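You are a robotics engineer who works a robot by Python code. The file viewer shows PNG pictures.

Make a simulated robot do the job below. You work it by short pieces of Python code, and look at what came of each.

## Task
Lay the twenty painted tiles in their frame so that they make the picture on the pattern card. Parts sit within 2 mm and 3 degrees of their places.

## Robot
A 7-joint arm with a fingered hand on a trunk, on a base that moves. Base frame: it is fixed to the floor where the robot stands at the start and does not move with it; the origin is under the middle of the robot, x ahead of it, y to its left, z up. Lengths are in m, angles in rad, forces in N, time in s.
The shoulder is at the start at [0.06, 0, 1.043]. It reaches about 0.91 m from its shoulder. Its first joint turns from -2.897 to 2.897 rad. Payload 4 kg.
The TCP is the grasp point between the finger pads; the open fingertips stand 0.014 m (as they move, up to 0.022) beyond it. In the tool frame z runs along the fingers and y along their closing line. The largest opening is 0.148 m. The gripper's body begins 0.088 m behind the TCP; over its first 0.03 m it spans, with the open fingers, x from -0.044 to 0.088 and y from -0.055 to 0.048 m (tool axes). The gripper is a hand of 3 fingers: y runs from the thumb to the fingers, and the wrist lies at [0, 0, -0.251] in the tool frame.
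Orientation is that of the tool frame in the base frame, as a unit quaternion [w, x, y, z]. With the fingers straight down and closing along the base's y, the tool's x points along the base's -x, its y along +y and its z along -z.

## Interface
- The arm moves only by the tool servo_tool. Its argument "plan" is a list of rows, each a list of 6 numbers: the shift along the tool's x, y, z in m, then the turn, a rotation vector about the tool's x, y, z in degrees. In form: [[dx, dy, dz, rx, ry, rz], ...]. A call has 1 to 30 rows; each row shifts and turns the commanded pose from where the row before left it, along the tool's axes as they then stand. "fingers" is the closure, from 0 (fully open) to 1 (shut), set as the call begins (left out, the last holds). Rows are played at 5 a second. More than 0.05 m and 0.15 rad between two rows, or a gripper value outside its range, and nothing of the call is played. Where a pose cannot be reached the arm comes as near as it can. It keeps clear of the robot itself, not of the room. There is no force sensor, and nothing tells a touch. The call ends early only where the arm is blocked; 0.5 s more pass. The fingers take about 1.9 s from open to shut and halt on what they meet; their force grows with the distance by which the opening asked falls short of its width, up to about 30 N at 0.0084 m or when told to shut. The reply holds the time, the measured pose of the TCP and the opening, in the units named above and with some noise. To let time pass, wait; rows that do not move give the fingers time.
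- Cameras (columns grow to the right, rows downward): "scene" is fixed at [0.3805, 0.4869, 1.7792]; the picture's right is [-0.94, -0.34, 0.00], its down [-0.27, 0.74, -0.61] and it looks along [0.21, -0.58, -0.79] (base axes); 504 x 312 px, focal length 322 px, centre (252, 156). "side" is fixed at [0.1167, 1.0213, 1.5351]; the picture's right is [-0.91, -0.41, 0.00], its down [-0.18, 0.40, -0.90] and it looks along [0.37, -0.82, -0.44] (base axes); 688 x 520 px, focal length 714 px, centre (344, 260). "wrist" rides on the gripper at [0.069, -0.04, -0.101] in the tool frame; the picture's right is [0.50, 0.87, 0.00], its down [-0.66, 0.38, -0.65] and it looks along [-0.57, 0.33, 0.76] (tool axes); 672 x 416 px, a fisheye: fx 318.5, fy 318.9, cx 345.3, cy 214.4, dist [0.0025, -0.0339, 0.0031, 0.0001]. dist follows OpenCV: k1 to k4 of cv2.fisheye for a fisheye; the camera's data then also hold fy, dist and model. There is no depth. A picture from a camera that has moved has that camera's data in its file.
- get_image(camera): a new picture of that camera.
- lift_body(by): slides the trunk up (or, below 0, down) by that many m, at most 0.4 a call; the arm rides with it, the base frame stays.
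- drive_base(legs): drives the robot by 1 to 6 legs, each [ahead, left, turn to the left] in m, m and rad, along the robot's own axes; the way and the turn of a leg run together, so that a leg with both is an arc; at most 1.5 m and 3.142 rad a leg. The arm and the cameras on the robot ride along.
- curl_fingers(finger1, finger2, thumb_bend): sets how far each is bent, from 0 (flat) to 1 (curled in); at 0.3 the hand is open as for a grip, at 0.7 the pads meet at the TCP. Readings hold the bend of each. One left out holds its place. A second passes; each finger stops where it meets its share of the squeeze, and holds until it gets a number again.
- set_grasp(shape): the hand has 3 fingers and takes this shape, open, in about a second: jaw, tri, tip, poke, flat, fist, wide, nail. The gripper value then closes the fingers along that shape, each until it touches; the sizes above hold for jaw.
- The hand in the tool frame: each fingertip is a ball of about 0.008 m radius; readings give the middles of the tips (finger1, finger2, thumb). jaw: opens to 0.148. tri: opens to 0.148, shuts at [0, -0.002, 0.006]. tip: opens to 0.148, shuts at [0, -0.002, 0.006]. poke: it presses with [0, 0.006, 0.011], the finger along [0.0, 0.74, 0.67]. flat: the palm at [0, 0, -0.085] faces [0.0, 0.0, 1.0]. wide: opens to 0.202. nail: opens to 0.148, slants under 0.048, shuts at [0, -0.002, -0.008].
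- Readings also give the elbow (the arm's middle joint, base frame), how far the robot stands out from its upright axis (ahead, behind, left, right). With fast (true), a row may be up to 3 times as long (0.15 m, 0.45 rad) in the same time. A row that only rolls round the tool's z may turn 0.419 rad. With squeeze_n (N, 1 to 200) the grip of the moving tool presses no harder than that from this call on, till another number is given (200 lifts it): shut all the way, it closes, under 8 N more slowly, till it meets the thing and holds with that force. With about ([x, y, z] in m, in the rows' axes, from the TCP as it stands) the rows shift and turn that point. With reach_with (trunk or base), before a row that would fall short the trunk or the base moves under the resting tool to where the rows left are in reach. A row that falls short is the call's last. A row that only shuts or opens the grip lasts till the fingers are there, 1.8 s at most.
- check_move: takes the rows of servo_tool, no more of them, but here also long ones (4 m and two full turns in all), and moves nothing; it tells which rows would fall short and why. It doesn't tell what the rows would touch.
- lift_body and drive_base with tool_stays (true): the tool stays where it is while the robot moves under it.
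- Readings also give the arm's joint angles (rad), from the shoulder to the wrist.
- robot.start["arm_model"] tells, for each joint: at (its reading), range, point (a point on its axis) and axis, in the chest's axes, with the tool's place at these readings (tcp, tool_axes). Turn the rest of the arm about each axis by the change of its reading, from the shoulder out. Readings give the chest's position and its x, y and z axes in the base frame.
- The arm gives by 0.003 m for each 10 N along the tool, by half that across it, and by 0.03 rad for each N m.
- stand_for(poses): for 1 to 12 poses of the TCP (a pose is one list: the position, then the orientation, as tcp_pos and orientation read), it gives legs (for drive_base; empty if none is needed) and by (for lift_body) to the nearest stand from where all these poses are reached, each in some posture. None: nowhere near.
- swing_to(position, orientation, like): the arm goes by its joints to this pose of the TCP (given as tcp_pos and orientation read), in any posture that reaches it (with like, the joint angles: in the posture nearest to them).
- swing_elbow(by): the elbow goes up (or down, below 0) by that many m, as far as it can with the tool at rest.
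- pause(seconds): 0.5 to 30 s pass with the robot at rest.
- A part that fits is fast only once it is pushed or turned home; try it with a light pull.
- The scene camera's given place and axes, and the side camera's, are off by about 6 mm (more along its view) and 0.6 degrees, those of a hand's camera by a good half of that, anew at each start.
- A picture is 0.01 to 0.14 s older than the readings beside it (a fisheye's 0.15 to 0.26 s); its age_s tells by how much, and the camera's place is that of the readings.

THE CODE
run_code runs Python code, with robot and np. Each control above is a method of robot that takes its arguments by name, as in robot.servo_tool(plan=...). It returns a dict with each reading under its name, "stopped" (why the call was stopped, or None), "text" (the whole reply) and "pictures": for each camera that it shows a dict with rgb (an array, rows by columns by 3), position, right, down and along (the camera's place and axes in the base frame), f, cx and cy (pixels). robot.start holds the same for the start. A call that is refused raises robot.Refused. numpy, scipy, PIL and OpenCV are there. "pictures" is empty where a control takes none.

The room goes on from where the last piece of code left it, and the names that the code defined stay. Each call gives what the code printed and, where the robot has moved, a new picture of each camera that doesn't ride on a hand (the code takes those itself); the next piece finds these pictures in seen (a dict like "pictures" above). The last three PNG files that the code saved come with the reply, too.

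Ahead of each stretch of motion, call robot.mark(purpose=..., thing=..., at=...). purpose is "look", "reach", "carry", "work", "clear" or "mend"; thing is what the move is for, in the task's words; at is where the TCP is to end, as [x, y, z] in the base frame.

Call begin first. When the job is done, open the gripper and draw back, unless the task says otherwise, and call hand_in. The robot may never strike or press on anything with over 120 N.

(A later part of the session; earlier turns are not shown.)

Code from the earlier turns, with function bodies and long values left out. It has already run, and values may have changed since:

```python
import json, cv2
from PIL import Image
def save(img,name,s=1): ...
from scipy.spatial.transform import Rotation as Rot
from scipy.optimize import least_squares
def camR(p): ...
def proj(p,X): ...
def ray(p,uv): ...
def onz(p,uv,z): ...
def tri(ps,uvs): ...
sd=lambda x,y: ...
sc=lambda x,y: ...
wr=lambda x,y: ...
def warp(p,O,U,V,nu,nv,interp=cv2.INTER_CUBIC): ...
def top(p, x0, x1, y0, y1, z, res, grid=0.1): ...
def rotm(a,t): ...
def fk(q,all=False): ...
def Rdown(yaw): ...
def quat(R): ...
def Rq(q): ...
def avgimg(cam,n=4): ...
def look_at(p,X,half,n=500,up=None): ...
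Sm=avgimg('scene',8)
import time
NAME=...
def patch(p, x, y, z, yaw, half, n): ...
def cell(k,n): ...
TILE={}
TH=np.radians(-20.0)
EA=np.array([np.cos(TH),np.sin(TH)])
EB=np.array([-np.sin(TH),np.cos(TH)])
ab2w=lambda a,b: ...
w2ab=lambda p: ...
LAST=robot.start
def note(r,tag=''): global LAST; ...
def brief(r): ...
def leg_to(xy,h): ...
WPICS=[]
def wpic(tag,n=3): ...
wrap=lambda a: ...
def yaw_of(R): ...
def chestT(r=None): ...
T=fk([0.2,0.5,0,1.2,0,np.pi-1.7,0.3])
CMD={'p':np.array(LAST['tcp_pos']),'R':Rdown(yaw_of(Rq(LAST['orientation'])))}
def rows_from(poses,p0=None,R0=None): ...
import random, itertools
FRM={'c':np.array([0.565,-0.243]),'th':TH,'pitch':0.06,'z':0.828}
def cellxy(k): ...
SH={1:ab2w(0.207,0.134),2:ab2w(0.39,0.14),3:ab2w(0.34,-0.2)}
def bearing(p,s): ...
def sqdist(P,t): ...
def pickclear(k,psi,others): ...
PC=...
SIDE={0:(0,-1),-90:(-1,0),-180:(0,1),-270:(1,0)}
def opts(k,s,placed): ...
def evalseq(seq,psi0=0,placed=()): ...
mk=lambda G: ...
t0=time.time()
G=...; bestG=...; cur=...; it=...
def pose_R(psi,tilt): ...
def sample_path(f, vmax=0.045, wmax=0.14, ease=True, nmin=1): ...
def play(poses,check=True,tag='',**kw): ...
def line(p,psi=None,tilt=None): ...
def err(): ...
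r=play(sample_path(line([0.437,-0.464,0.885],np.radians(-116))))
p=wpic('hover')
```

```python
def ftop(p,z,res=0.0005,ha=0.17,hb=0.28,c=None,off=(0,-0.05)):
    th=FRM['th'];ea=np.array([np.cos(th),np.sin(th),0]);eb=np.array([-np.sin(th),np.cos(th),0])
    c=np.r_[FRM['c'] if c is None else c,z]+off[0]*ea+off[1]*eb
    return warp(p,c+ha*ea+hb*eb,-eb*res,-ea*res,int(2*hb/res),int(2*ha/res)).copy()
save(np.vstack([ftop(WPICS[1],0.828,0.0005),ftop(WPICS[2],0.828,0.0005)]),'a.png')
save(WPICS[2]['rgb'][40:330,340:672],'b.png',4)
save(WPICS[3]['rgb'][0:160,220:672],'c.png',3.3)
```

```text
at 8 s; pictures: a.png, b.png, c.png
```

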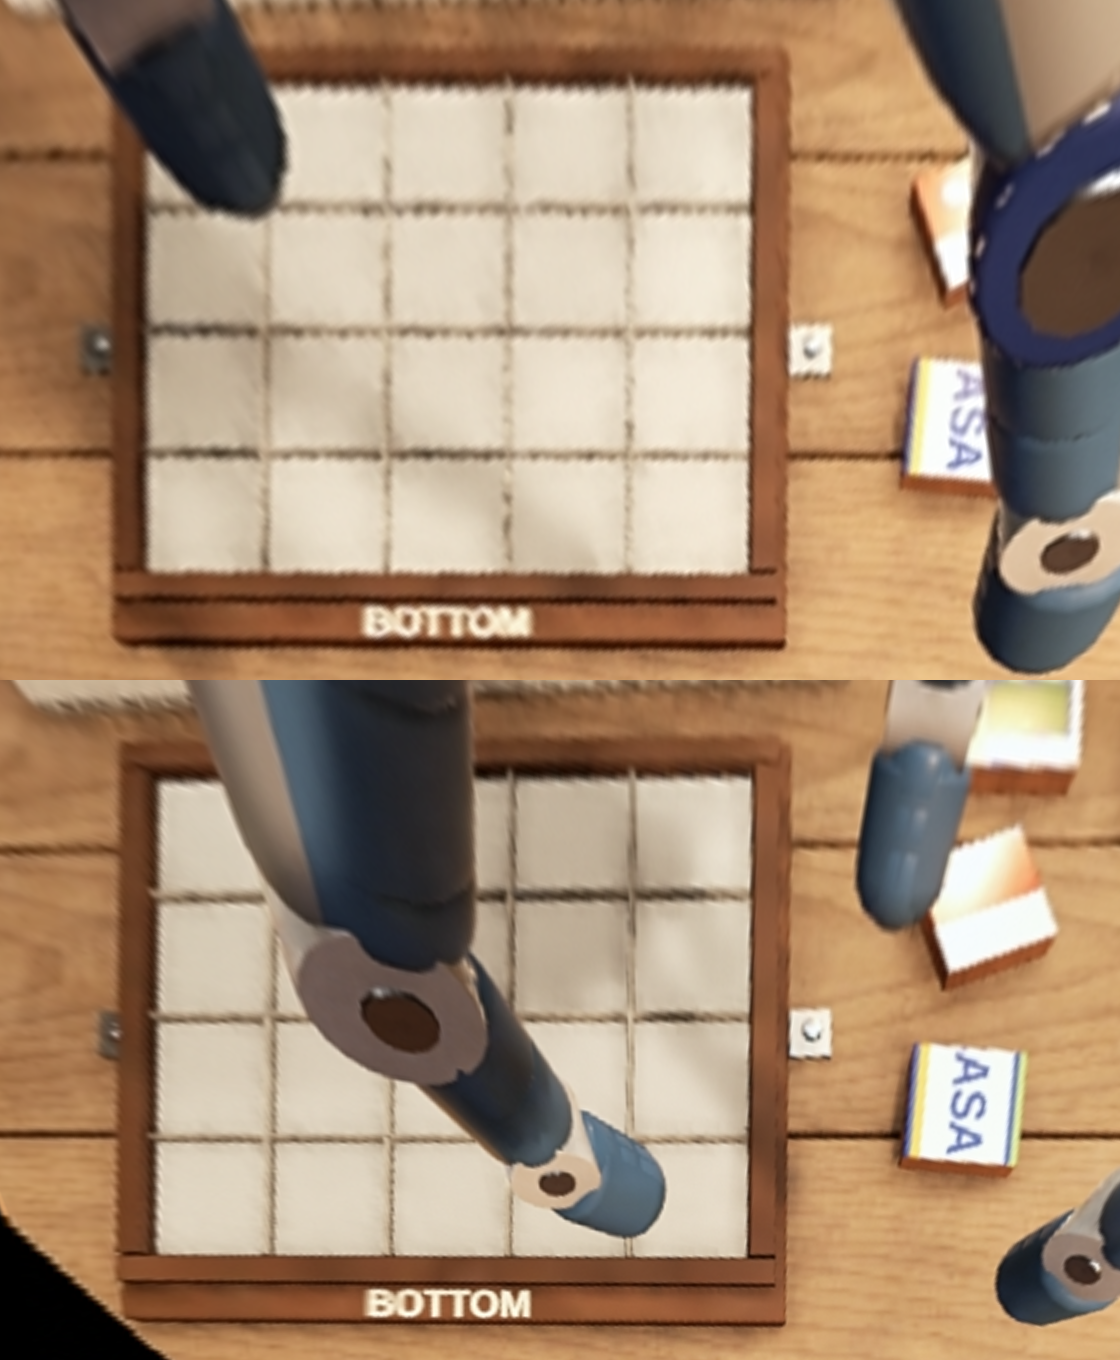

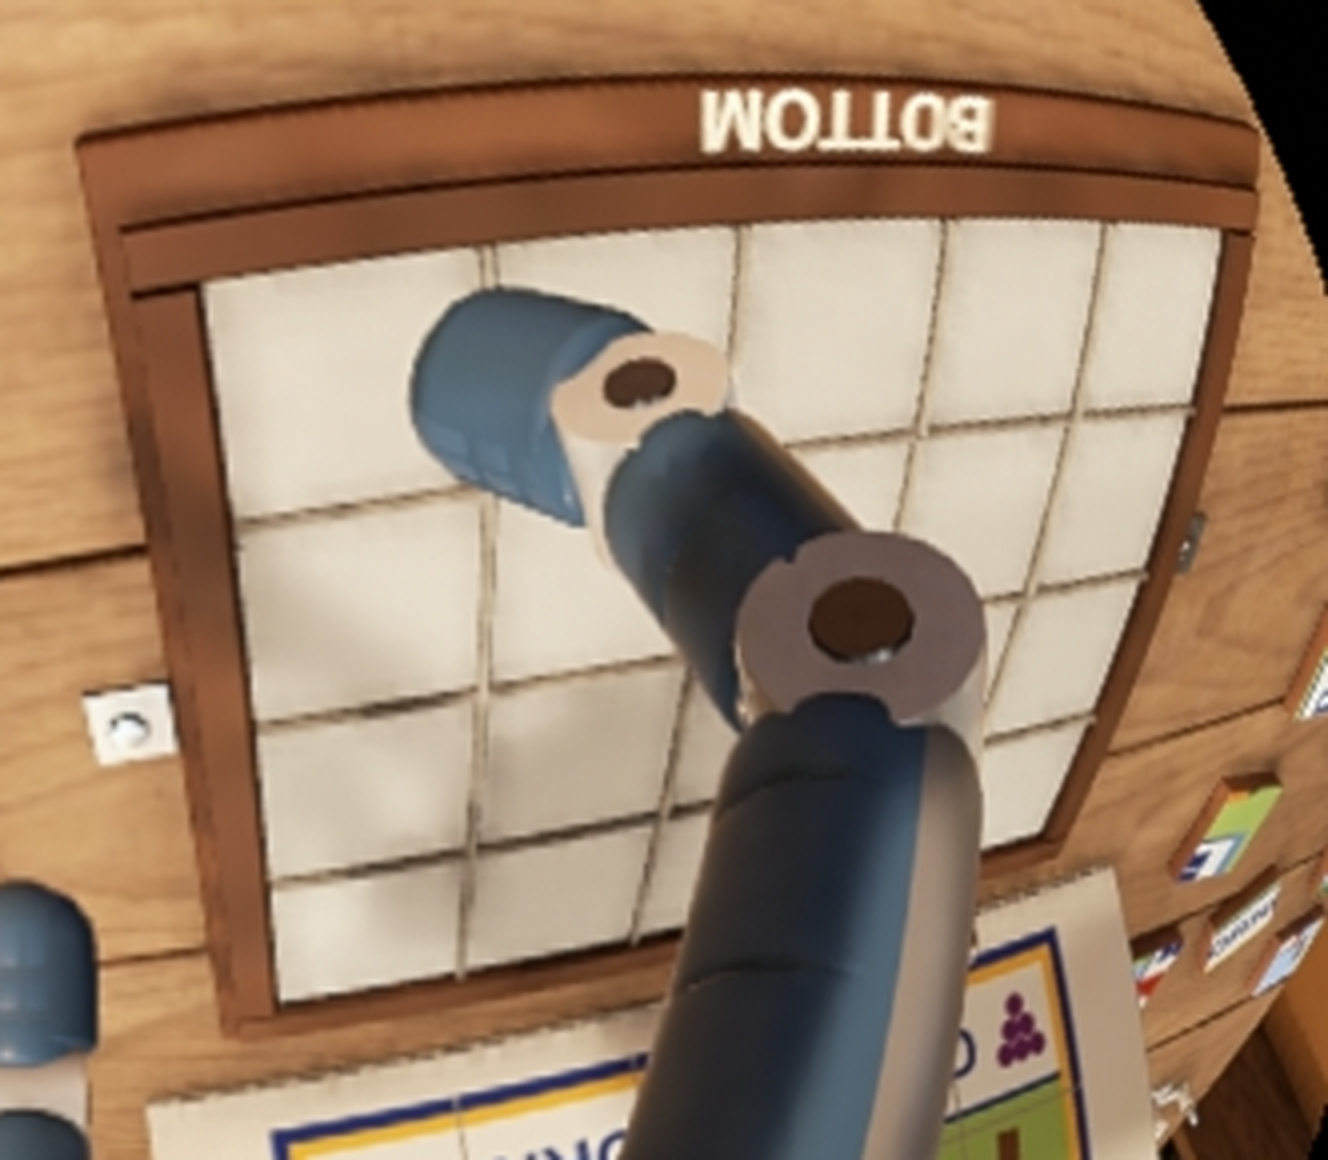

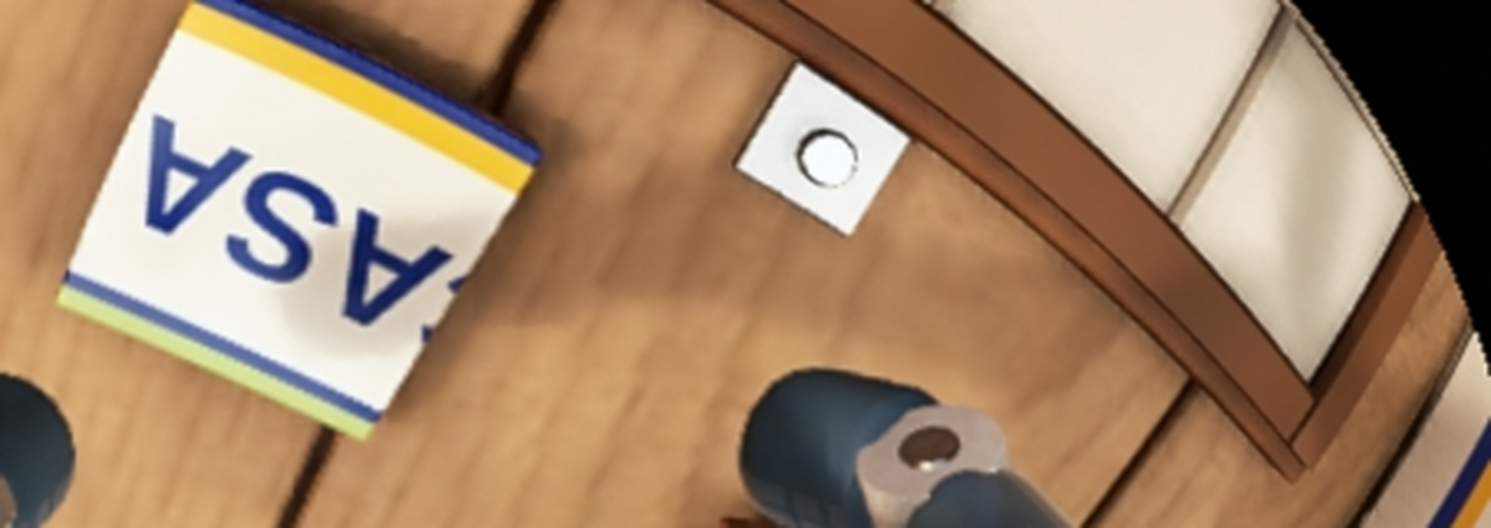

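```python
from scipy.ndimage import map_coordinates, gaussian_filter1d
# nominal mount (camera in tool frame) as the pictures use it
MR0=Rot.from_matrix([(camR(p)@p['R']).T for p in WPICS]).mean().as_matrix()
MT0=np.mean([p['R'].T@(p['position']-p['tcp']) for p in WPICS],0);print(MT0,MR0.T)
KW={k:WPICS[0][k] for k in('f','fy','cx','cy','dist','model')}
def mkcam(Rwc,o,rgb=None):
    d=dict(KW);d.update(position=np.array(o),right=Rwc[:,0],down=Rwc[:,1],along=Rwc[:,2],rgb=rgb);return d
def handpose(p):
    # mean of the two noisy pose readings that come with a picture
    Rc=camR(p).T@MR0.T;R=Rot.from_matrix([Rc,p['R']]).mean().as_matrix()
    t=0.5*(p['tcp']+p['position']-R@MT0);return R,t
HE=np.zeros(6)
def camof(p,he=None,d=np.zeros(6),hp=None):
    he=HE if he is None else he
    if hp is None:
        if 'hp' not in p: p['hp']=handpose(p)
        hp=p['hp']
    R,t=hp;R=Rot.from_rotvec(d[3:]).as_matrix()@R;t=t+d[:3]
    return mkcam(R@Rot.from_rotvec(he[3:]).as_matrix()@MR0,t+R@(MT0+he[:3]),p['rgb'])
def toolcam(he=None,rgb=None):
    he=HE if he is None else he
    return mkcam(Rot.from_rotvec(he[3:]).as_matrix()@MR0,MT0+he[:3],rgb)
def fmask(p,grow=0.0):
    c=toolcam();m=np.zeros((416,672),np.uint8);o=c['position']
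    for t in p['tips']:
        t=np.array(t);r=np.hypot(*t[:2]);u=np.r_[t[:2]/r,0]
        kn=u*0.0775+[0,0,-0.052];dp=u*(r+(0.082-r)*0.2-0.003)+[0,0,-0.016]
        ch=[(t+[0,0,-0.002],0.012),(dp,0.013),(kn*[1,1,1]-u*(0.004 if r<0.06 else 0.004),0.016),(u*0.04+[0,0,-0.092],0.018)]
        for (a,ra),(b,rb) in zip(ch[:-1],ch[1:]):
            for s in np.linspace(0,1,8):
                X=a+(b-a)*s;rr=ra+(rb-ra)*s+grow;d=X-o;L=np.linalg.norm(d);d/=L
                e1=np.cross(d,[1,0.3,0]);e1/=np.linalg.norm(e1);e2=np.cross(d,e1);an=np.linspace(0,2*np.pi,24)
                k=rr/np.sqrt(max(1-(rr/L)**2,0.1))
                cv2.fillPoly(m,[proj(c,X+k*(np.cos(an)[:,None]*e1+np.sin(an)[:,None]*e2)).round().astype(np.int32)],1)
    yy,xx=np.mgrid[:416,:672];m[np.hypot(xx-345.3,yy-214.4)>325]=1;m[398:]=1;m[:2]=1
    return m
ims=[]
for p in (WPICS[1],WPICS[3]):
    m=fmask(p);im=p['rgb'].copy();im[cv2.Canny(m*255,50,100)>0]=(0,255,0);ims.append(im)
save(np.vstack(ims),'a.png',1.6)
# manual points -> first bundle
def fpix(p,u,v):
    ea=np.r_[EA,0];eb=np.r_[EB,0];c=np.r_[FRM['c'],0.828]-0.05*eb
    return proj(p,c+0.17*ea+0.28*eb-eb*u*.0005-ea*v*.0005)
b4=lambda x,y:(340+x/4,40+y/4);c3=lambda x,y:(220+x/3.3,y/3.3);x15=lambda x,y:(x/1.5,y/1.5);x2=lambda x,y:(x/2,y/2)
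W1,W2=WPICS[1],WPICS[2]
OBS={'inBR':{0:x15(337,284),1:fpix(W1,750,572),2:b4(200,284)},'inBL':{1:fpix(W1,146,572),2:b4(1221,229)},'inTR':{1:fpix(W1,753,86),2:b4(280,1002),3:c3(1309,381)},
'inTL':{2:b4(1043,835)},'scr':{0:x15(260,321),1:fpix(W1,811,348),2:b4(125,727),3:c3(829,160)},
'A_bl':{1:fpix(W1,910,358),2:fpix(W2,912,1042-680),3:c3(541,160)},'A_tl':{2:fpix(W2,1027,1051-680),3:c3(368,440)},'A_tr':{2:fpix(W2,1018,1166-680),3:c3(57,299)},'A_br':{1:fpix(W1,900,475),2:fpix(W2,901,1156-680)},
'x14':{1:fpix(W1,631,330),2:b4(484,690)},'x04':{1:fpix(W1,631,208),2:b4(472,851)},'x21':{1:fpix(W1,266,454),2:b4(1077,417)},'x11':{1:fpix(W1,267,330),2:b4(1031,592)},'x22':{1:fpix(W1,387,454),2:b4(920,432)}}
keys=[k for k in OBS if len(OBS[k])>1]
X0=np.array([tri([WPICS[i] for i in OBS[k]],list(OBS[k].values()))[0] for k in keys])
def res(x):
    he=x[:6];ds=x[6:30].reshape(4,6);X=x[30:].reshape(-1,3);cams=[camof(WPICS[i],he,ds[i]) for i in range(4)]
    o=[he/np.array([.002]*3+[.004]*3),(ds/np.array([.0005]*3+[.0015]*3)).ravel()]
    for k,P in zip(keys,X):
        for i,uv in OBS[k].items(): o.append((proj(cams[i],P)-uv)/0.5)
    return np.concatenate(o)
s=least_squares(res,np.r_[np.zeros(30),X0.ravel()],x_scale=0.001,loss='soft_l1');print(s.cost,s.x[:6],MT0+s.x[:3]);print(s.x[6:30].reshape(4,6))
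XP=dict(zip(keys,s.x[30:].reshape(-1,3)))
for k in XP: print(k,XP[k])
for a,b in [('A_bl','A_tl'),('A_tl','A_tr'),('A_tr','A_br'),('A_br','A_bl'),('inBR','inBL'),('inBR','inTR'),('x11','x14')]: print(a,b,np.linalg.norm(XP[a]-XP[b]))
```

```text
[ 0.0689 -0.0398 -0.1012] [[ 0.5003  0.8659  0.0007]
 [-0.6553  0.3792 -0.6533]
 [-0.566   0.3264  0.7571]]
133.52334734230763 [ 0.0025  0.0243  0.      0.0036  0.0079 -0.0001] [ 0.0713 -0.0155 -0.1012]
[[-0.0001 -0.0013 -0.0001 -0.0018  0.0006 -0.0169]
 [ 0.0003  0.0003  0.0001  0.0007 -0.0009  0.0016]
 [-0.      0.003  -0.0122  0.0004 -0.0002 -0.0001]
 [-0.0001 -0.0004  0.0008  0.0004  0.0005  0.0004]]
inBR [ 0.4309 -0.3217  0.7946]
inBL [ 0.5523 -0.0071  0.7827]
inTR [ 0.7806 -0.4461  0.7153]
scr [ 0.5404 -0.4009  0.7843]
A_bl [ 0.4738 -0.4171  0.8438]
A_tl [ 0.453  -0.4618  0.8444]
A_tr [ 0.407  -0.4397  0.8463]
A_br [ 0.4585 -0.4223  0.7856]
x14 [ 0.5708 -0.3057  0.7977]
x04 [ 0.6418 -0.3298  0.7894]
x21 [ 0.584  -0.0954  0.7906]
x11 [ 0.6414 -0.1205  0.794 ]
x22 [ 0.5614 -0.1578  0.79  ]
A_bl A_tl 0.049349773214824956
A_tl A_tr 0.05104292295856295
A_tr A_br 0.08149464674737693
A_br A_bl 0.06033595854482412
inBR inBL 0.3374712500299176
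inBR inTR 0.3795606434271844
x11 x14 0.19820102444853427
at 8 s; pictures: a.png
```

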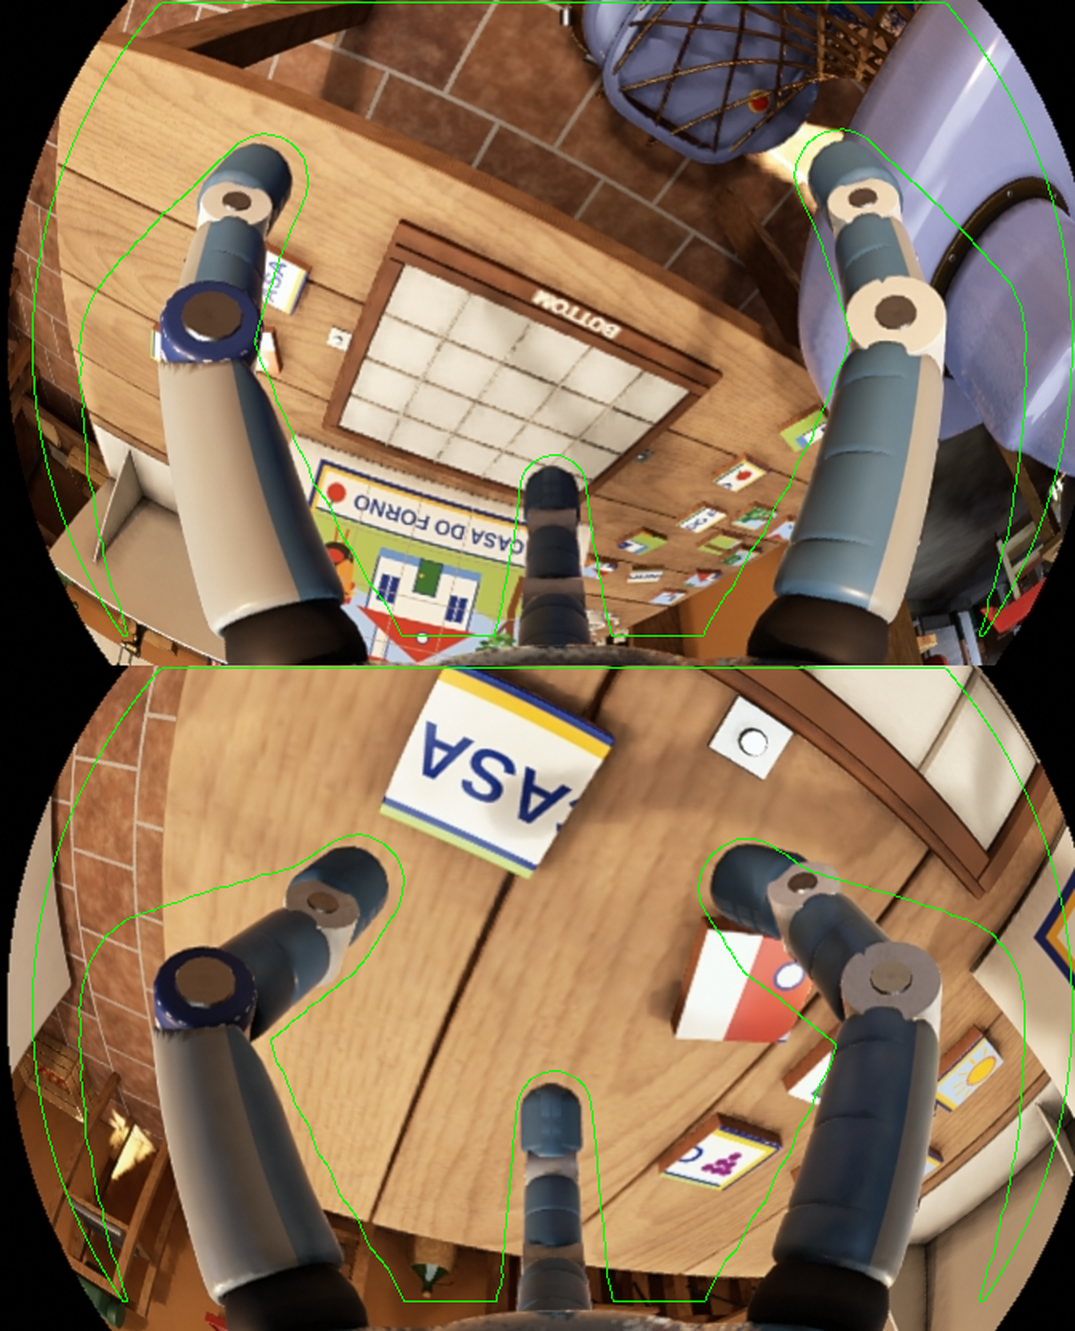

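```python
for k in keys:
    print(k,[(i,np.round(uv,1).tolist(),onz(WPICS[i],uv,0.828)[:2].round(4).tolist()) for i,uv in OBS[k].items()])
for p in WPICS:
    c=camof(p);print(p['tag'],c['position']-p['position'],np.abs(camR(c)-camR(p)).max())
print(X0)
```

```text
inBR [(0, [224.7, 189.3], [0.4112, -0.3373]), (1, [252.8, 165.1], [0.4064, -0.3396]), (2, [390.0, 111.0], [0.4043, -0.3375])]
inBL [(1, [431.5, 244.6], [0.5097, -0.0558]), (2, [645.2, 97.2], [0.5063, -0.0608])]
inTR [(1, [211.4, 265.9], [0.6343, -0.4242]), (2, [410.0, 290.5], [0.6288, -0.4212]), (3, [616.7, 115.5], [0.6242, -0.4155])]
scr [(0, [173.3, 214.0], [0.5037, -0.405]), (1, [211.7, 212.5], [0.5013, -0.4066]), (2, [371.2, 221.8], [0.4984, -0.407]), (3, [471.2, 48.5], [0.4987, -0.4039])]
A_bl [(1, [183.6, 197.9], [0.4796, -0.4514]), (2, [322.2, 225.9], [0.4774, -0.4516]), (3, [383.9, 48.5], [0.4539, -0.4116])]
A_tl [(2, [267.9, 231.0], [0.4535, -0.5041]), (3, [331.5, 133.3], [0.431, -0.4614])]
A_tr [(2, [251.0, 186.3], [0.401, -0.4802]), (3, [237.3, 90.6], [0.3794, -0.4373])]
A_br [(1, [194.1, 170.4], [0.4264, -0.4267]), (2, [312.2, 179.0], [0.4257, -0.4269])]
x14 [(1, [262.8, 237.7], [0.5405, -0.3251]), (2, [461.0, 212.5], [0.5364, -0.323])]
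x04 [(1, [251.4, 259.3], [0.5978, -0.346]), (2, [458.0, 252.8], [0.5939, -0.3448])]
x21 [(1, [381.0, 254.2], [0.5446, -0.1324]), (2, [609.2, 144.2], [0.5418, -0.1321])]
x11 [(1, [360.7, 274.6], [0.6027, -0.154]), (2, [597.8, 188.0], [0.5976, -0.1527])]
x22 [(1, [349.2, 241.5], [0.5239, -0.1892]), (2, [570.0, 148.0], [0.5207, -0.1891])]
start [-0.0011  0.0008  0.0003] 0.001242918077815987
stand1 [-0.0002  0.0004 -0.0004] 0.0008211965062319693
mid [-0.0003 -0.0006 -0.0003] 0.0008182253977899734
hover [-0.0009 -0.0007  0.0004] 0.0012229124373198397
[[ 0.3984 -0.3364  0.8416]
 [ 0.5132 -0.0532  0.8223]
 [ 0.5954 -0.4104  0.8539]
 [ 0.4951 -0.4037  0.8345]
 [ 0.4404 -0.4158  0.8789]
 [ 0.4264 -0.4526  0.8735]
 [ 0.3866 -0.4358  0.8705]
 [ 0.4257 -0.4266  0.8285]
 [ 0.5267 -0.3227  0.8394]
 [ 0.5971 -0.3455  0.827 ]
 [ 0.5409 -0.1334  0.8303]
 [ 0.5932 -0.1559  0.8336]
 [ 0.5198 -0.1899  0.8305]]
at 8 s; pictures: none, as the robot has not moved
```

```python
S1=avgimg('scene',4)
save(np.vstack([top(Sm,0.3,1.15,-0.8,0.4,0.83,0.0012),top(S1,0.3,1.15,-0.8,0.4,0.83,0.0012)]),'a.png')
for k in ['A_bl','A_tl','A_tr']: del OBS[k][3]
keys=[k for k in OBS if len(OBS[k])>1]
X0=np.array([tri([WPICS[i] for i in OBS[k]],list(OBS[k].values()))[0] for k in keys])
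s=least_squares(res,np.r_[np.zeros(30),X0.ravel()],x_scale=0.001,loss='soft_l1');print(s.cost,s.x[:6],MT0+s.x[:3]);print(s.x[6:30].reshape(4,6))
XP=dict(zip(keys,s.x[30:].reshape(-1,3)))
for k in XP: print(k,XP[k])
for a,b in [('A_br','A_bl'),('inBR','inBL'),('inBR','inTR'),('x11','x14')]: print(a,b,np.linalg.norm(XP[a]-XP[b]))
HE1=s.x[:6].copy();DS1=s.x[6:30].reshape(4,6).copy()
p=avgimg('wrist',1);print(np.abs(p['rgb'].astype(float)-WPICS[3]['rgb']).mean())
```

```text
8.0823154657735 [ 0.0005  0.0007  0.     -0.0014  0.005   0.0001] [ 0.0694 -0.0391 -0.1012]
[[-0.0001 -0.0003 -0.0001 -0.0006  0.0005 -0.0011]
 [ 0.0002  0.0001  0.0001  0.0001 -0.0003  0.0004]
 [ 0.0001  0.0004 -0.0001  0.0005 -0.0003  0.0004]
 [-0.0001 -0.0002  0.     -0.0001 -0.      0.    ]]
inBR [ 0.4016 -0.3353  0.8332]
inBL [ 0.5118 -0.051   0.8221]
inTR [ 0.6098 -0.4132  0.841 ]
scr [ 0.4999 -0.4044  0.8259]
A_bl [ 0.4771 -0.4491  0.8271]
A_br [ 0.4295 -0.4282  0.8195]
x14 [ 0.5273 -0.3208  0.8365]
x04 [ 0.5889 -0.3422  0.8313]
x21 [ 0.54   -0.1311  0.8296]
x11 [ 0.5914 -0.154   0.8332]
x22 [ 0.5196 -0.1874  0.8289]
A_br A_bl 0.052518352210886805
inBR inBL 0.30510583283633474
inBR inTR 0.22241947079181315
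x11 x14 0.17870805033660098
2.1816346630799757
at 8 s; pictures: a.png
```

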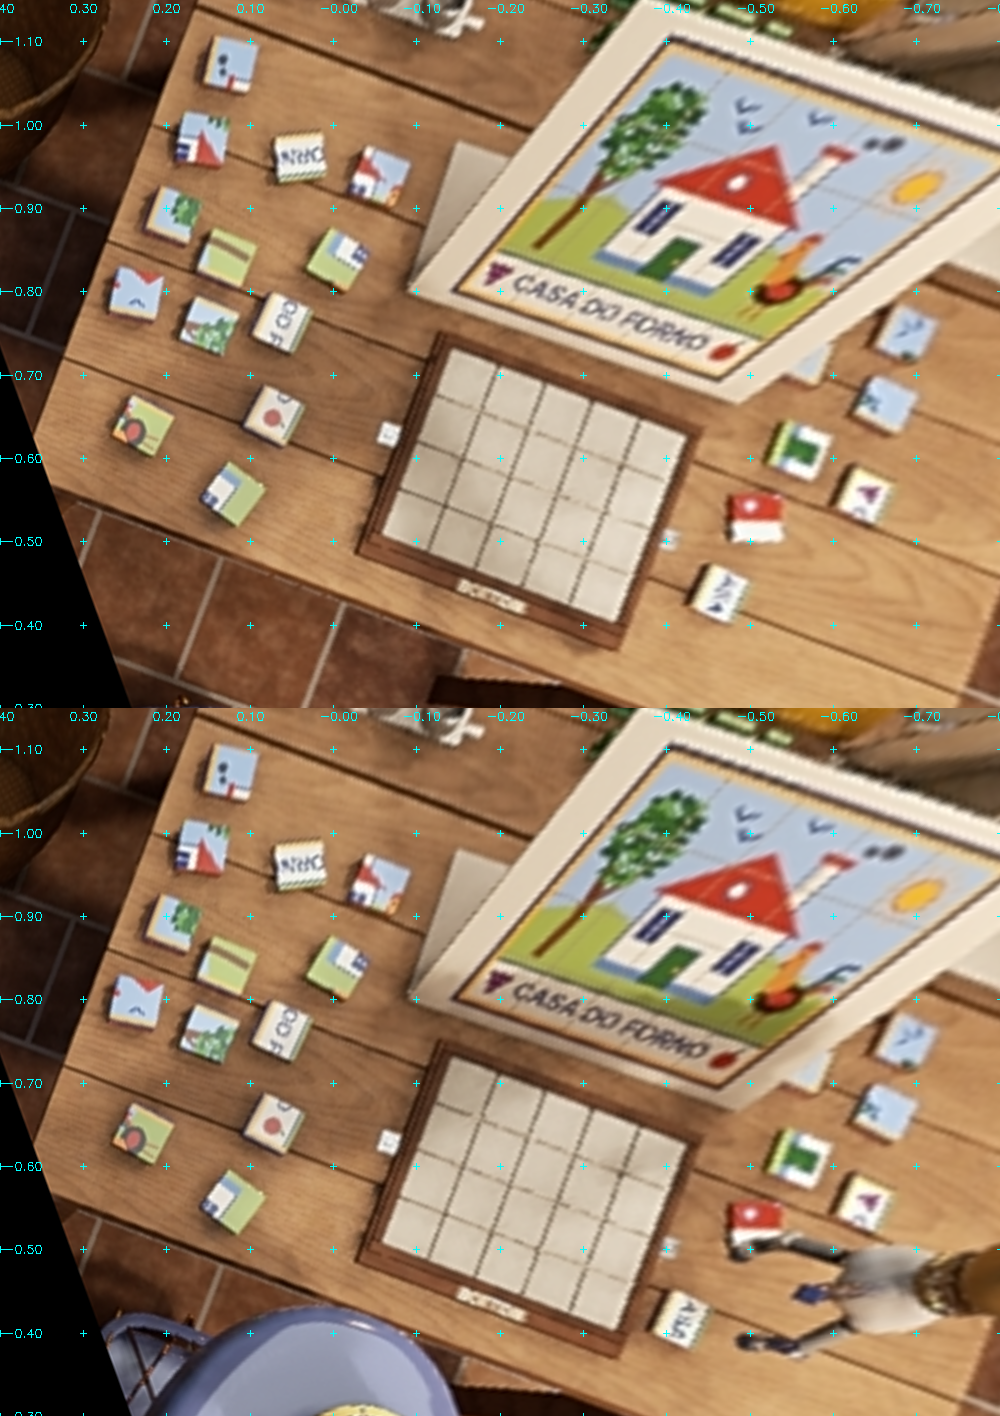

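```python
def prof(p,uv,nr,w,step=0.25):
    if 'fl' not in p: p['fl']=p['rgb'].astype(np.float32)
    t=np.arange(-w,w+1e-6,step);tg=np.stack([-nr[:,1],nr[:,0]],1);out=0
    for o in(-1,0,1):
        Q=uv[:,None,:]+t[None,:,None]*nr[:,None,:]+o*0.8*tg[:,None,:]+PXO
        out=out+cv2.remap(p['fl'],Q[...,0].astype(np.float32),Q[...,1].astype(np.float32),cv2.INTER_CUBIC)/3
    return t,out
PXO=0.0
def subpk(g,t):
    i=np.clip(g.argmax(1),1,g.shape[1]-2);n=np.arange(len(g));a,b,c=g[n,i-1],g[n,i],g[n,i+1]
    d=np.clip(0.5*(a-c)/np.minimum(a-2*b+c,-1e-9),-1,1);return t[i]+d*(t[1]-t[0]),b,(i>1)&(i<g.shape[1]-2)
def find(p,cam,X,Xd,Xn,kind,w,thr,mask=None):
    # X points, Xd along the edge, Xn across it (3D); returns uv found, image normal, ok
    uv=proj(cam,X);tg=proj(cam,X+Xd*1e-3)-uv;tg/=np.linalg.norm(tg,axis=1)[:,None];nr=np.stack([-tg[:,1],tg[:,0]],1)
    nr*=np.sign(((proj(cam,X+Xn*1e-3)-uv)*nr).sum(1))[:,None]
    if 'mask' not in p: p['mask']=fmask(p)
    m=p['mask'] if mask is None else mask;ok=np.ones(len(X),bool)
    for o in(-w,0,w):
        q=(uv+o*nr).round().astype(int);ins=(q[:,0]>=0)&(q[:,0]<672)&(q[:,1]>=0)&(q[:,1]<416)
        ok&=ins&(m[q[:,1].clip(0,415),q[:,0].clip(0,671)]==0)
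    t,P=prof(p,uv,nr,w+1.5);cut=slice(6,-6)
    if kind=='dark': g=gaussian_filter1d(P.mean(2),4,axis=1,order=2,mode='nearest')*16
    elif kind=='down': g=-gaussian_filter1d(P.mean(2),2,axis=1,order=1,mode='nearest')*4
    elif kind=='up': g=gaussian_filter1d(P.mean(2),2,axis=1,order=1,mode='nearest')*4
    elif kind=='tile':
        # leaving the glaze: blue minus red falls, or the brightness does
        G=gaussian_filter1d(P,2,axis=1,order=1,mode='nearest')*4;g=np.linalg.norm(G,axis=2)/1.7
    d,st,inn=subpk(g[:,cut],t[cut]);ok&=inn&(st>thr)
    return uv+d[:,None]*nr,nr,ok,st
FP=dict(x=0.565,y=-0.243,th=TH,z=0.828,pitch=0.06,ha=0.119,hb=0.149,rimh=0.003,ribh=0.0025,ribw=0.002)
def f2w(F,L):
    c,s=np.cos(F['th']),np.sin(F['th']);L=np.asarray(L,float)
    return np.stack([F['x']+c*L[...,0]-s*L[...,1],F['y']+s*L[...,0]+c*L[...,1],F['z']+L[...,2]],-1)
def w2f(F,X):
    c,s=np.cos(F['th']),np.sin(F['th']);d=np.asarray(X,float)-[F['x'],F['y'],F['z']]
    return np.stack([c*d[...,0]+s*d[...,1],-s*d[...,0]+c*d[...,1],d[...,2]],-1)
def fdir(F,L): return f2w(F,L)-f2w(F,np.zeros(3))
# a frame feature: (axis across, grid index across, position along in pitches, type, side)
def featL(F,A):
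    ax,gi,al,ty,sd=A.T;ax=ax.astype(int);L=np.zeros((len(A),3));n=np.arange(len(A))
    half=np.where(ax==0,F['ha'],F['hb'])
    ac=np.select([ty<=1,ty==2],[np.sign(gi)*half,gi*F['pitch']],gi*F['pitch']+sd*F['ribw']/2)
    L[n,ax]=ac;L[n,1-ax]=al*F['pitch']
    L[:,2]=np.select([ty==0,ty==1,ty==2,ty==3,ty==4],[0,F['rimh'],F['ribh']/2,0,F['ribh']]);return L
def frame_obs(p,cam,F,w,mask=None,close=0.19,step=0.1):
    cl=w2f(F,cam['position']);out=[]
    for ax,N,M in((0,2,2.5),(1,2.5,2)):
        al=np.arange(-M+step/2,M,step);fr=(al+M)%1;al=al[(fr>0.1)&(fr<0.9)]
        for gi in np.arange(-N,N+.1):
            D=np.zeros(3);D[1-ax]=1;Nn=np.zeros(3);Nn[ax]=1;side=np.sign(cl[ax]-gi*F['pitch'])
            if abs(gi)==N: ls=[(0 if side!=np.sign(gi) else 1,0,'down',np.sign(gi),15,None)]
            else: ls=[(2,0,'dark',1,3,False),(3,side,'down',-side,10,True),(4,-side,'down',side,6,True)]
            for ty,sd,kind,sg,thr,near in ls:
                A=np.array([[ax,gi,a,ty,sd] for a in al]);X=f2w(F,featL(F,A))
                if near is not None:
                    e=featL(F,A);e2=e.copy();e2[:,ax]+=0.002;px=np.linalg.norm(proj(cam,f2w(F,e2))-proj(cam,X),axis=1)
                    k=(np.linalg.norm(X-cam['position'],axis=1)<close)&(px>2.2)&(w<=2.5);k=k if near else ~k;A=A[k];X=X[k]
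                if len(A)==0: continue
                uv,nr,ok,st=find(p,cam,X,fdir(F,D),fdir(F,Nn*sg),kind,w,thr,mask)
                out.append(np.c_[A,uv,nr][ok])
    return np.vstack(out)
FK=['x','y','th','z','pitch','ha','hb','rimh','ribh','ribw']
def fres(F,cam,O): return ((proj(cam,f2w(F,featL(F,O[:,:5])))-O[:,5:7])*O[:,7:9]).sum(1)
HE=HE1.copy();DS=DS1.copy();FP.update(x=0.5705,y=-0.2365)
for w in(5,3,2.5,1.5):
    OO=[frame_obs(p,camof(p,HE,DS[i]),FP,w) for i,p in enumerate(WPICS[:4])]
    def res(x):
        F=dict(zip(FK,x[:10]));he=x[10:16];ds=x[16:].reshape(-1,6)
        o=[he/np.array([.002]*3+[.004]*3),(ds/np.array([.0005]*3+[.0015]*3)).ravel(),[(F['rimh']-.003)/.001,(F['ribh']-.0025)/.0007,(F['ribw']-.002)/.0004,(F['ha']-2*F['pitch']+.001)/.001,(F['hb']-2.5*F['pitch']+.001)/.001]]
        for i in range(4):
            e=fres(F,camof(WPICS[i],he,ds[i]),OO[i])/0.4;o.append(np.sign(e)*np.sqrt(np.log1p(e*e))*0.7)
        return np.concatenate(o)
    s=least_squares(res,np.r_[[FP[k] for k in FK],HE,DS.ravel()],x_scale=0.001);FP=dict(zip(FK,s.x[:10]));HE=s.x[10:16];DS=s.x[16:].reshape(-1,6)
    print(w,[len(o) for o in OO],[round(float(np.median(np.abs(fres(FP,camof(WPICS[i],HE,DS[i]),OO[i])))),2) for i in range(4)])
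sg=np.sqrt(np.diag(np.linalg.inv(s.jac.T@s.jac)))
print({k:(round(FP[k],4),round(e,4)) for k,e in zip(FK,sg)},np.degrees(FP['th']));print(HE,sg[10:16]);print(DS)
def show(p,pts,name,sc=2,box=None):
    x0,y0,x1,y1=box or(0,0,672,416);im=np.array(Image.fromarray(p['rgb'][y0:y1,x0:x1]).resize(((x1-x0)*sc,(y1-y0)*sc),Image.BICUBIC))
    for P,c in pts:
        for q in np.reshape(P,(-1,2)): cv2.circle(im,(int(((q[0]+PXO-x0+.5)*sc-.5)*16),int(((q[1]+PXO-y0+.5)*sc-.5)*16)),16,c,-1,cv2.LINE_AA,4)
    save(im,name) if name else None
    return im
for i,n in((1,'a.png'),(2,'b.png'),(3,'c.png')):
    show(WPICS[i],[(proj(camof(WPICS[i],HE,DS[i]),f2w(FP,featL(FP,OO[i][:,:5]))),(255,0,0)),(OO[i][:,5:7],(0,200,0))],n)
```

```text
5 [355, 345, 172, 15] [0.1, 0.15, 0.19, 0.08]
3 [356, 355, 206, 22] [0.09, 0.15, 0.18, 0.04]
2.5 [357, 356, 208, 27] [0.09, 0.14, 0.18, 0.09]
1.5 [360, 355, 210, 22] [0.09, 0.14, 0.18, 0.05]
{'x': (np.float64(0.568), np.float64(0.0025)), 'y': (np.float64(-0.2341), np.float64(0.0016)), 'th': (np.float64(-0.3538), np.float64(0.0038)), 'z': (np.float64(0.8258), np.float64(0.0027)), 'pitch': (np.float64(0.0607), np.float64(0.0004)), 'ha': (np.float64(0.1204), np.float64(0.0009)), 'hb': (np.float64(0.1503), np.float64(0.0009)), 'rimh': (np.float64(0.0021), np.float64(0.0006)), 'ribh': (np.float64(0.0007), np.float64(0.0004)), 'ribw': (np.float64(0.002), np.float64(0.0004))} -20.273031381282966
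[ 0.0007  0.0004  0.0001 -0.0062  0.0079 -0.0026] [0.001  0.001  0.002  0.0013 0.0012 0.0036]
[[-0.0005 -0.0007 -0.0002 -0.0003  0.0003 -0.0014]
 [ 0.0012  0.0002  0.0003  0.0011 -0.0007  0.0007]
 [-0.0005  0.001  -0.0001  0.0012  0.0008  0.0013]
 [-0.0002 -0.0005 -0.0001 -0.0004  0.0001 -0.0002]]
at 8 s; pictures: a.png, b.png, c.png
```

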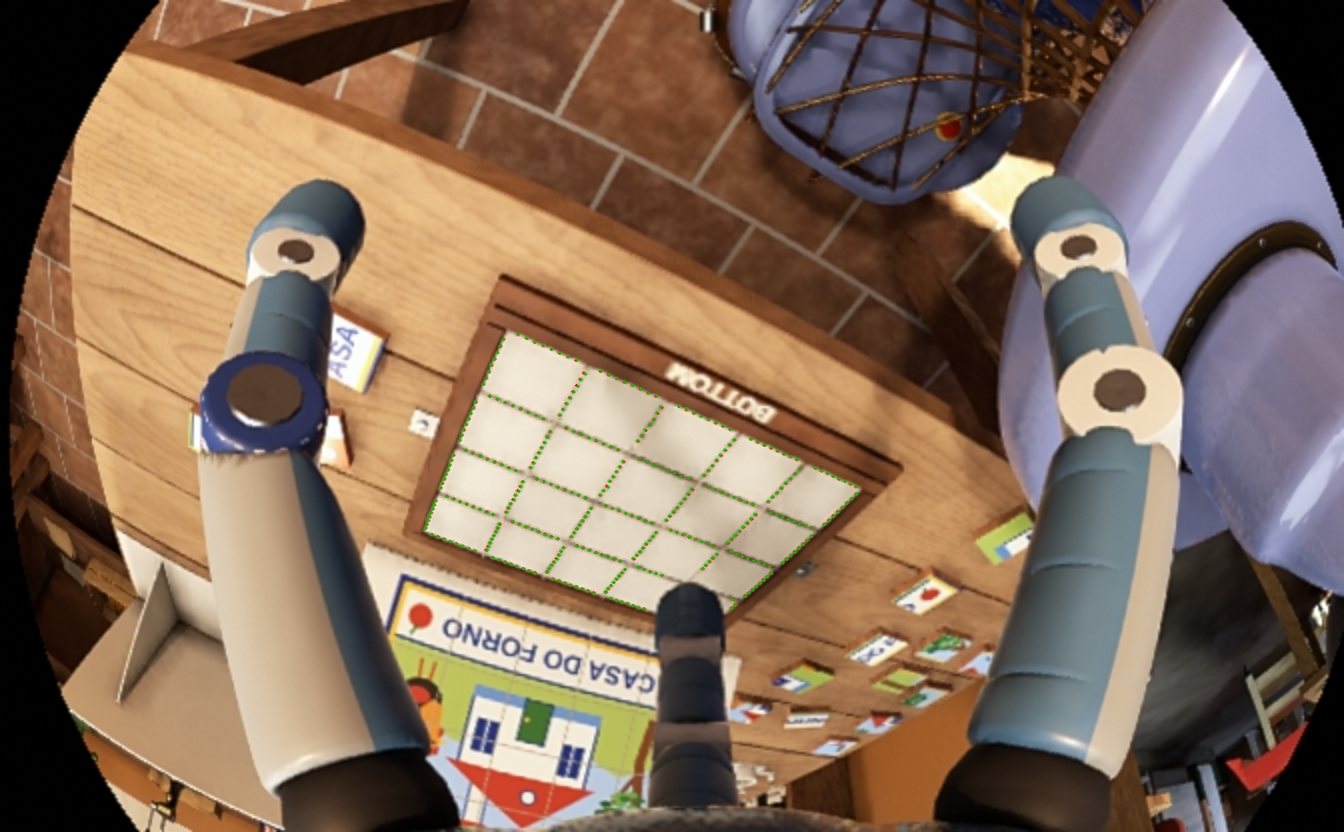

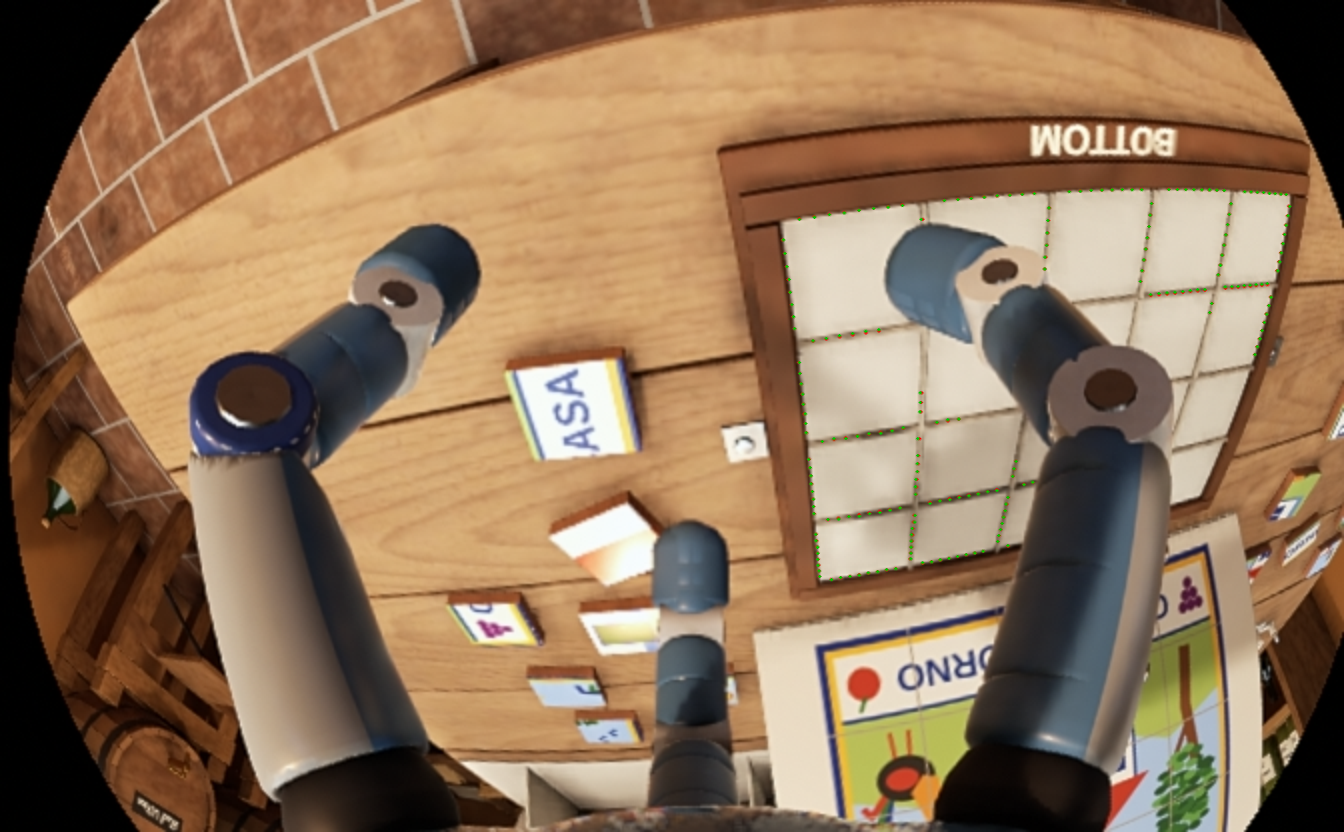

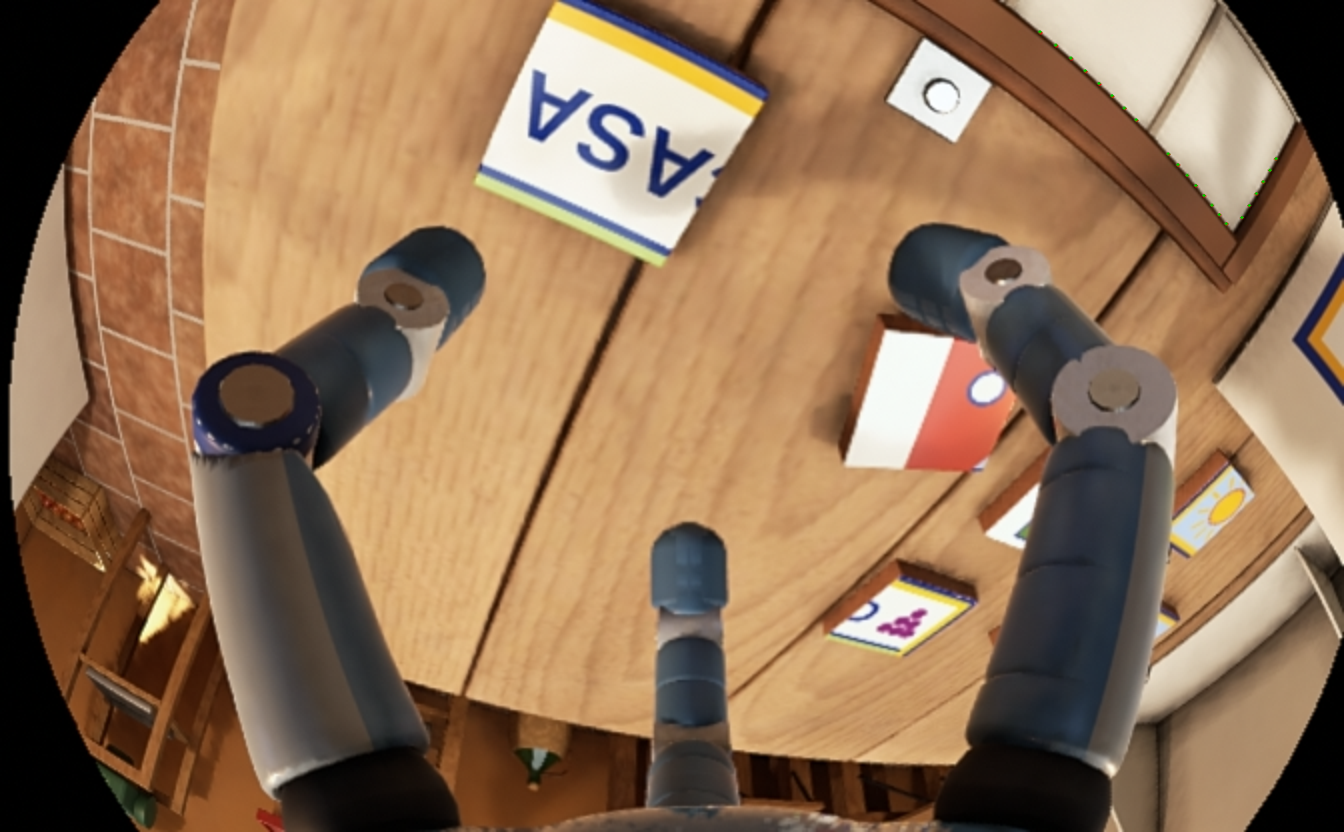

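```python
TS=0.056;TT=0.010
def edge_find(p,cam,X,Xd,Xn,w,mode,mask=None,thr=5):
    uv=proj(cam,X);tg=proj(cam,X+Xd*1e-3)-uv;tg/=np.linalg.norm(tg,axis=1)[:,None];nr=np.stack([-tg[:,1],tg[:,0]],1)
    nr*=np.sign(((proj(cam,X+Xn*1e-3)-uv)*nr).sum(1))[:,None]
    if 'mask' not in p: p['mask']=fmask(p)
    m=p['mask'] if mask is None else mask;ok=np.ones(len(X),bool)
    for o in(-2,0,2):
        q=(uv+o*nr).round().astype(int);ins=(q[:,0]>=0)&(q[:,0]<672)&(q[:,1]>=0)&(q[:,1]<416)
        ok&=ins&(m[q[:,1].clip(0,415),q[:,0].clip(0,671)]==0)
    t,P=prof(p,uv,nr,w+1.5);cut=slice(6,-6)
    if mode=='chroma':
        f=(P[...,1]+P[...,2])/2-P[...,0];g=-gaussian_filter1d(f,3,axis=1,order=1,mode='nearest')*4
    else:
        c=len(t)//2;v=P[:,c-9:c-5].mean(1)-P[:,c+6:c+10].mean(1);v/=np.linalg.norm(v,axis=1)[:,None]+1e-6
        f=(P*v[:,None,:]).sum(2);g=-gaussian_filter1d(f,2,axis=1,order=1,mode='nearest')*4
    d,st,inn=subpk(g[:,cut],t[cut]);ok&=inn&(st>thr)
    return uv+d[:,None]*nr,nr,ok,st
# tile pose: [x,y,z(top),yaw,rx,ry]; local x = picture's up
def t2w(T,L):
    R=Rot.from_rotvec([T[4],T[5],0]).as_matrix()@Rot.from_euler('z',T[3]).as_matrix();return np.asarray(L)@R.T+T[:3]
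NS=np.array([[1,0,0],[0,1,0],[-1,0,0],[0,-1,0.]]);DSD=np.array([[0,1,0],[-1,0,0],[0,-1,0],[1,0,0.]])
def tileL(A,s=None,h=None):
    s=TS if s is None else s;h=TT if h is None else h;i=A[:,0].astype(int)
    return (NS[i]+DSD[i]*A[:,1:2])*s/2-A[:,2:3]*[0,0,h]
def tile_obs(p,cam,T,w,mode,n=30,bottom=False,mask=None,thr=None):
    out=[]
    for i in range(4):
        A=np.c_[np.full(n,i),np.linspace(-.93,.93,n),np.zeros(n)];o=t2w(T,np.zeros(3));N=t2w(T,NS[i])-o;D=t2w(T,DSD[i])-o
        X=t2w(T,tileL(A));uv,nr,ok,st=edge_find(p,cam,X,D,N,w,mode,mask,thr or(5 if mode=='chroma' else 12))
        out.append(np.c_[A,uv,nr][ok])
        if bottom and np.dot(cam['position']-X[n//2],N)>0.04:
            A[:,2]=1;uv,nr,ok,st=find(p,cam,t2w(T,tileL(A)),D,N,'up',max(w,2.5),4,mask);out.append(np.c_[A,uv,nr][ok])
    return np.vstack(out)
def tres(T,cam,O,s=None,h=None): return ((proj(cam,t2w(T,tileL(O[:,:3],s,h)))-O[:,3:5])*O[:,5:7]).sum(1)
rob=lambda e:np.sign(e)*np.sqrt(np.log1p(e*e))
def fit_tile(p,cam,T,free=(0,1,3),ws=(8,5,3),fine=True,prior=None,mask=None):
    T=np.array(T,float);T0_=T.copy();free=list(free)
    for w,mode in [(w,'chroma') for w in ws]+([(1.5,'lin')] if fine else []):
        O=tile_obs(p,cam,T,w,mode,mask=mask)
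        def rs(x):
            U=T.copy();U[free]=x;o=rob(tres(U,cam,O)/max(0.3,w/6))
            return o if prior is None else np.r_[o,(x-T0_[free])/np.array(prior)]
        T[free]=least_squares(rs,T[free],x_scale=0.001).x
    e=tres(T,cam,O);return T,O,(np.bincount(O[np.abs(e)<0.6,0].astype(int),minlength=4).tolist(),round(float(np.median(np.abs(e))),2))
def outline(cam,T,n=25,bottom=False):
    A=np.array([[i,a,b] for i in range(4) for a in np.linspace(-1,1,n) for b in ((0,1) if bottom else (0,))]);return proj(cam,t2w(T,tileL(A)))
p=WPICS[3];cam=camof(p,HE,DS[3]);T,O,q=fit_tile(p,cam,[0.4167,-0.4245,0.83,np.radians(-115),0,0],free=(0,1,2,3));print(T,np.degrees(T[3]),q);TA=T
a=show(p,[(outline(cam,T),(255,0,0)),(O[:,3:5],(0,200,0))],None,4,(220,0,400,150))
p=WPICS[2];cam=camof(p,HE,DS[2]);T,O,q=fit_tile(p,cam,[0.439,-0.466,0.83,np.radians(-115),0,0],free=(0,1,2,3),ws=(5,3));print(T,np.degrees(T[3]),q)
O=tile_obs(p,cam,T,2,'lin',bottom=True);s=least_squares(lambda x:rob(tres(T,cam,O,None,x[0])/.3),[0.01]);print('thick',s.x)
b=show(p,[(outline(cam,T,bottom=True),(255,0,0)),(O[:,3:5],(0,200,0))],None,6,(230,155,350,255))
save(np.hstack([a,b]),'a.png')
print('frame coords of tile',w2f(FP,TA[:3]))
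```

```text
[ 0.4178 -0.4232  0.8303 -2.0057  0.      0.    ] -114.91735811283282 ([30, 25, 0, 27], 0.12)
[ 0.4326 -0.4666  0.8299 -2.0136  0.      0.    ] -115.36932584047415 ([1, 26, 30, 26], 0.15)
thick [0.01]
frame coords of tile [-0.0754 -0.2294  0.0045]
at 8 s; pictures: a.png
```

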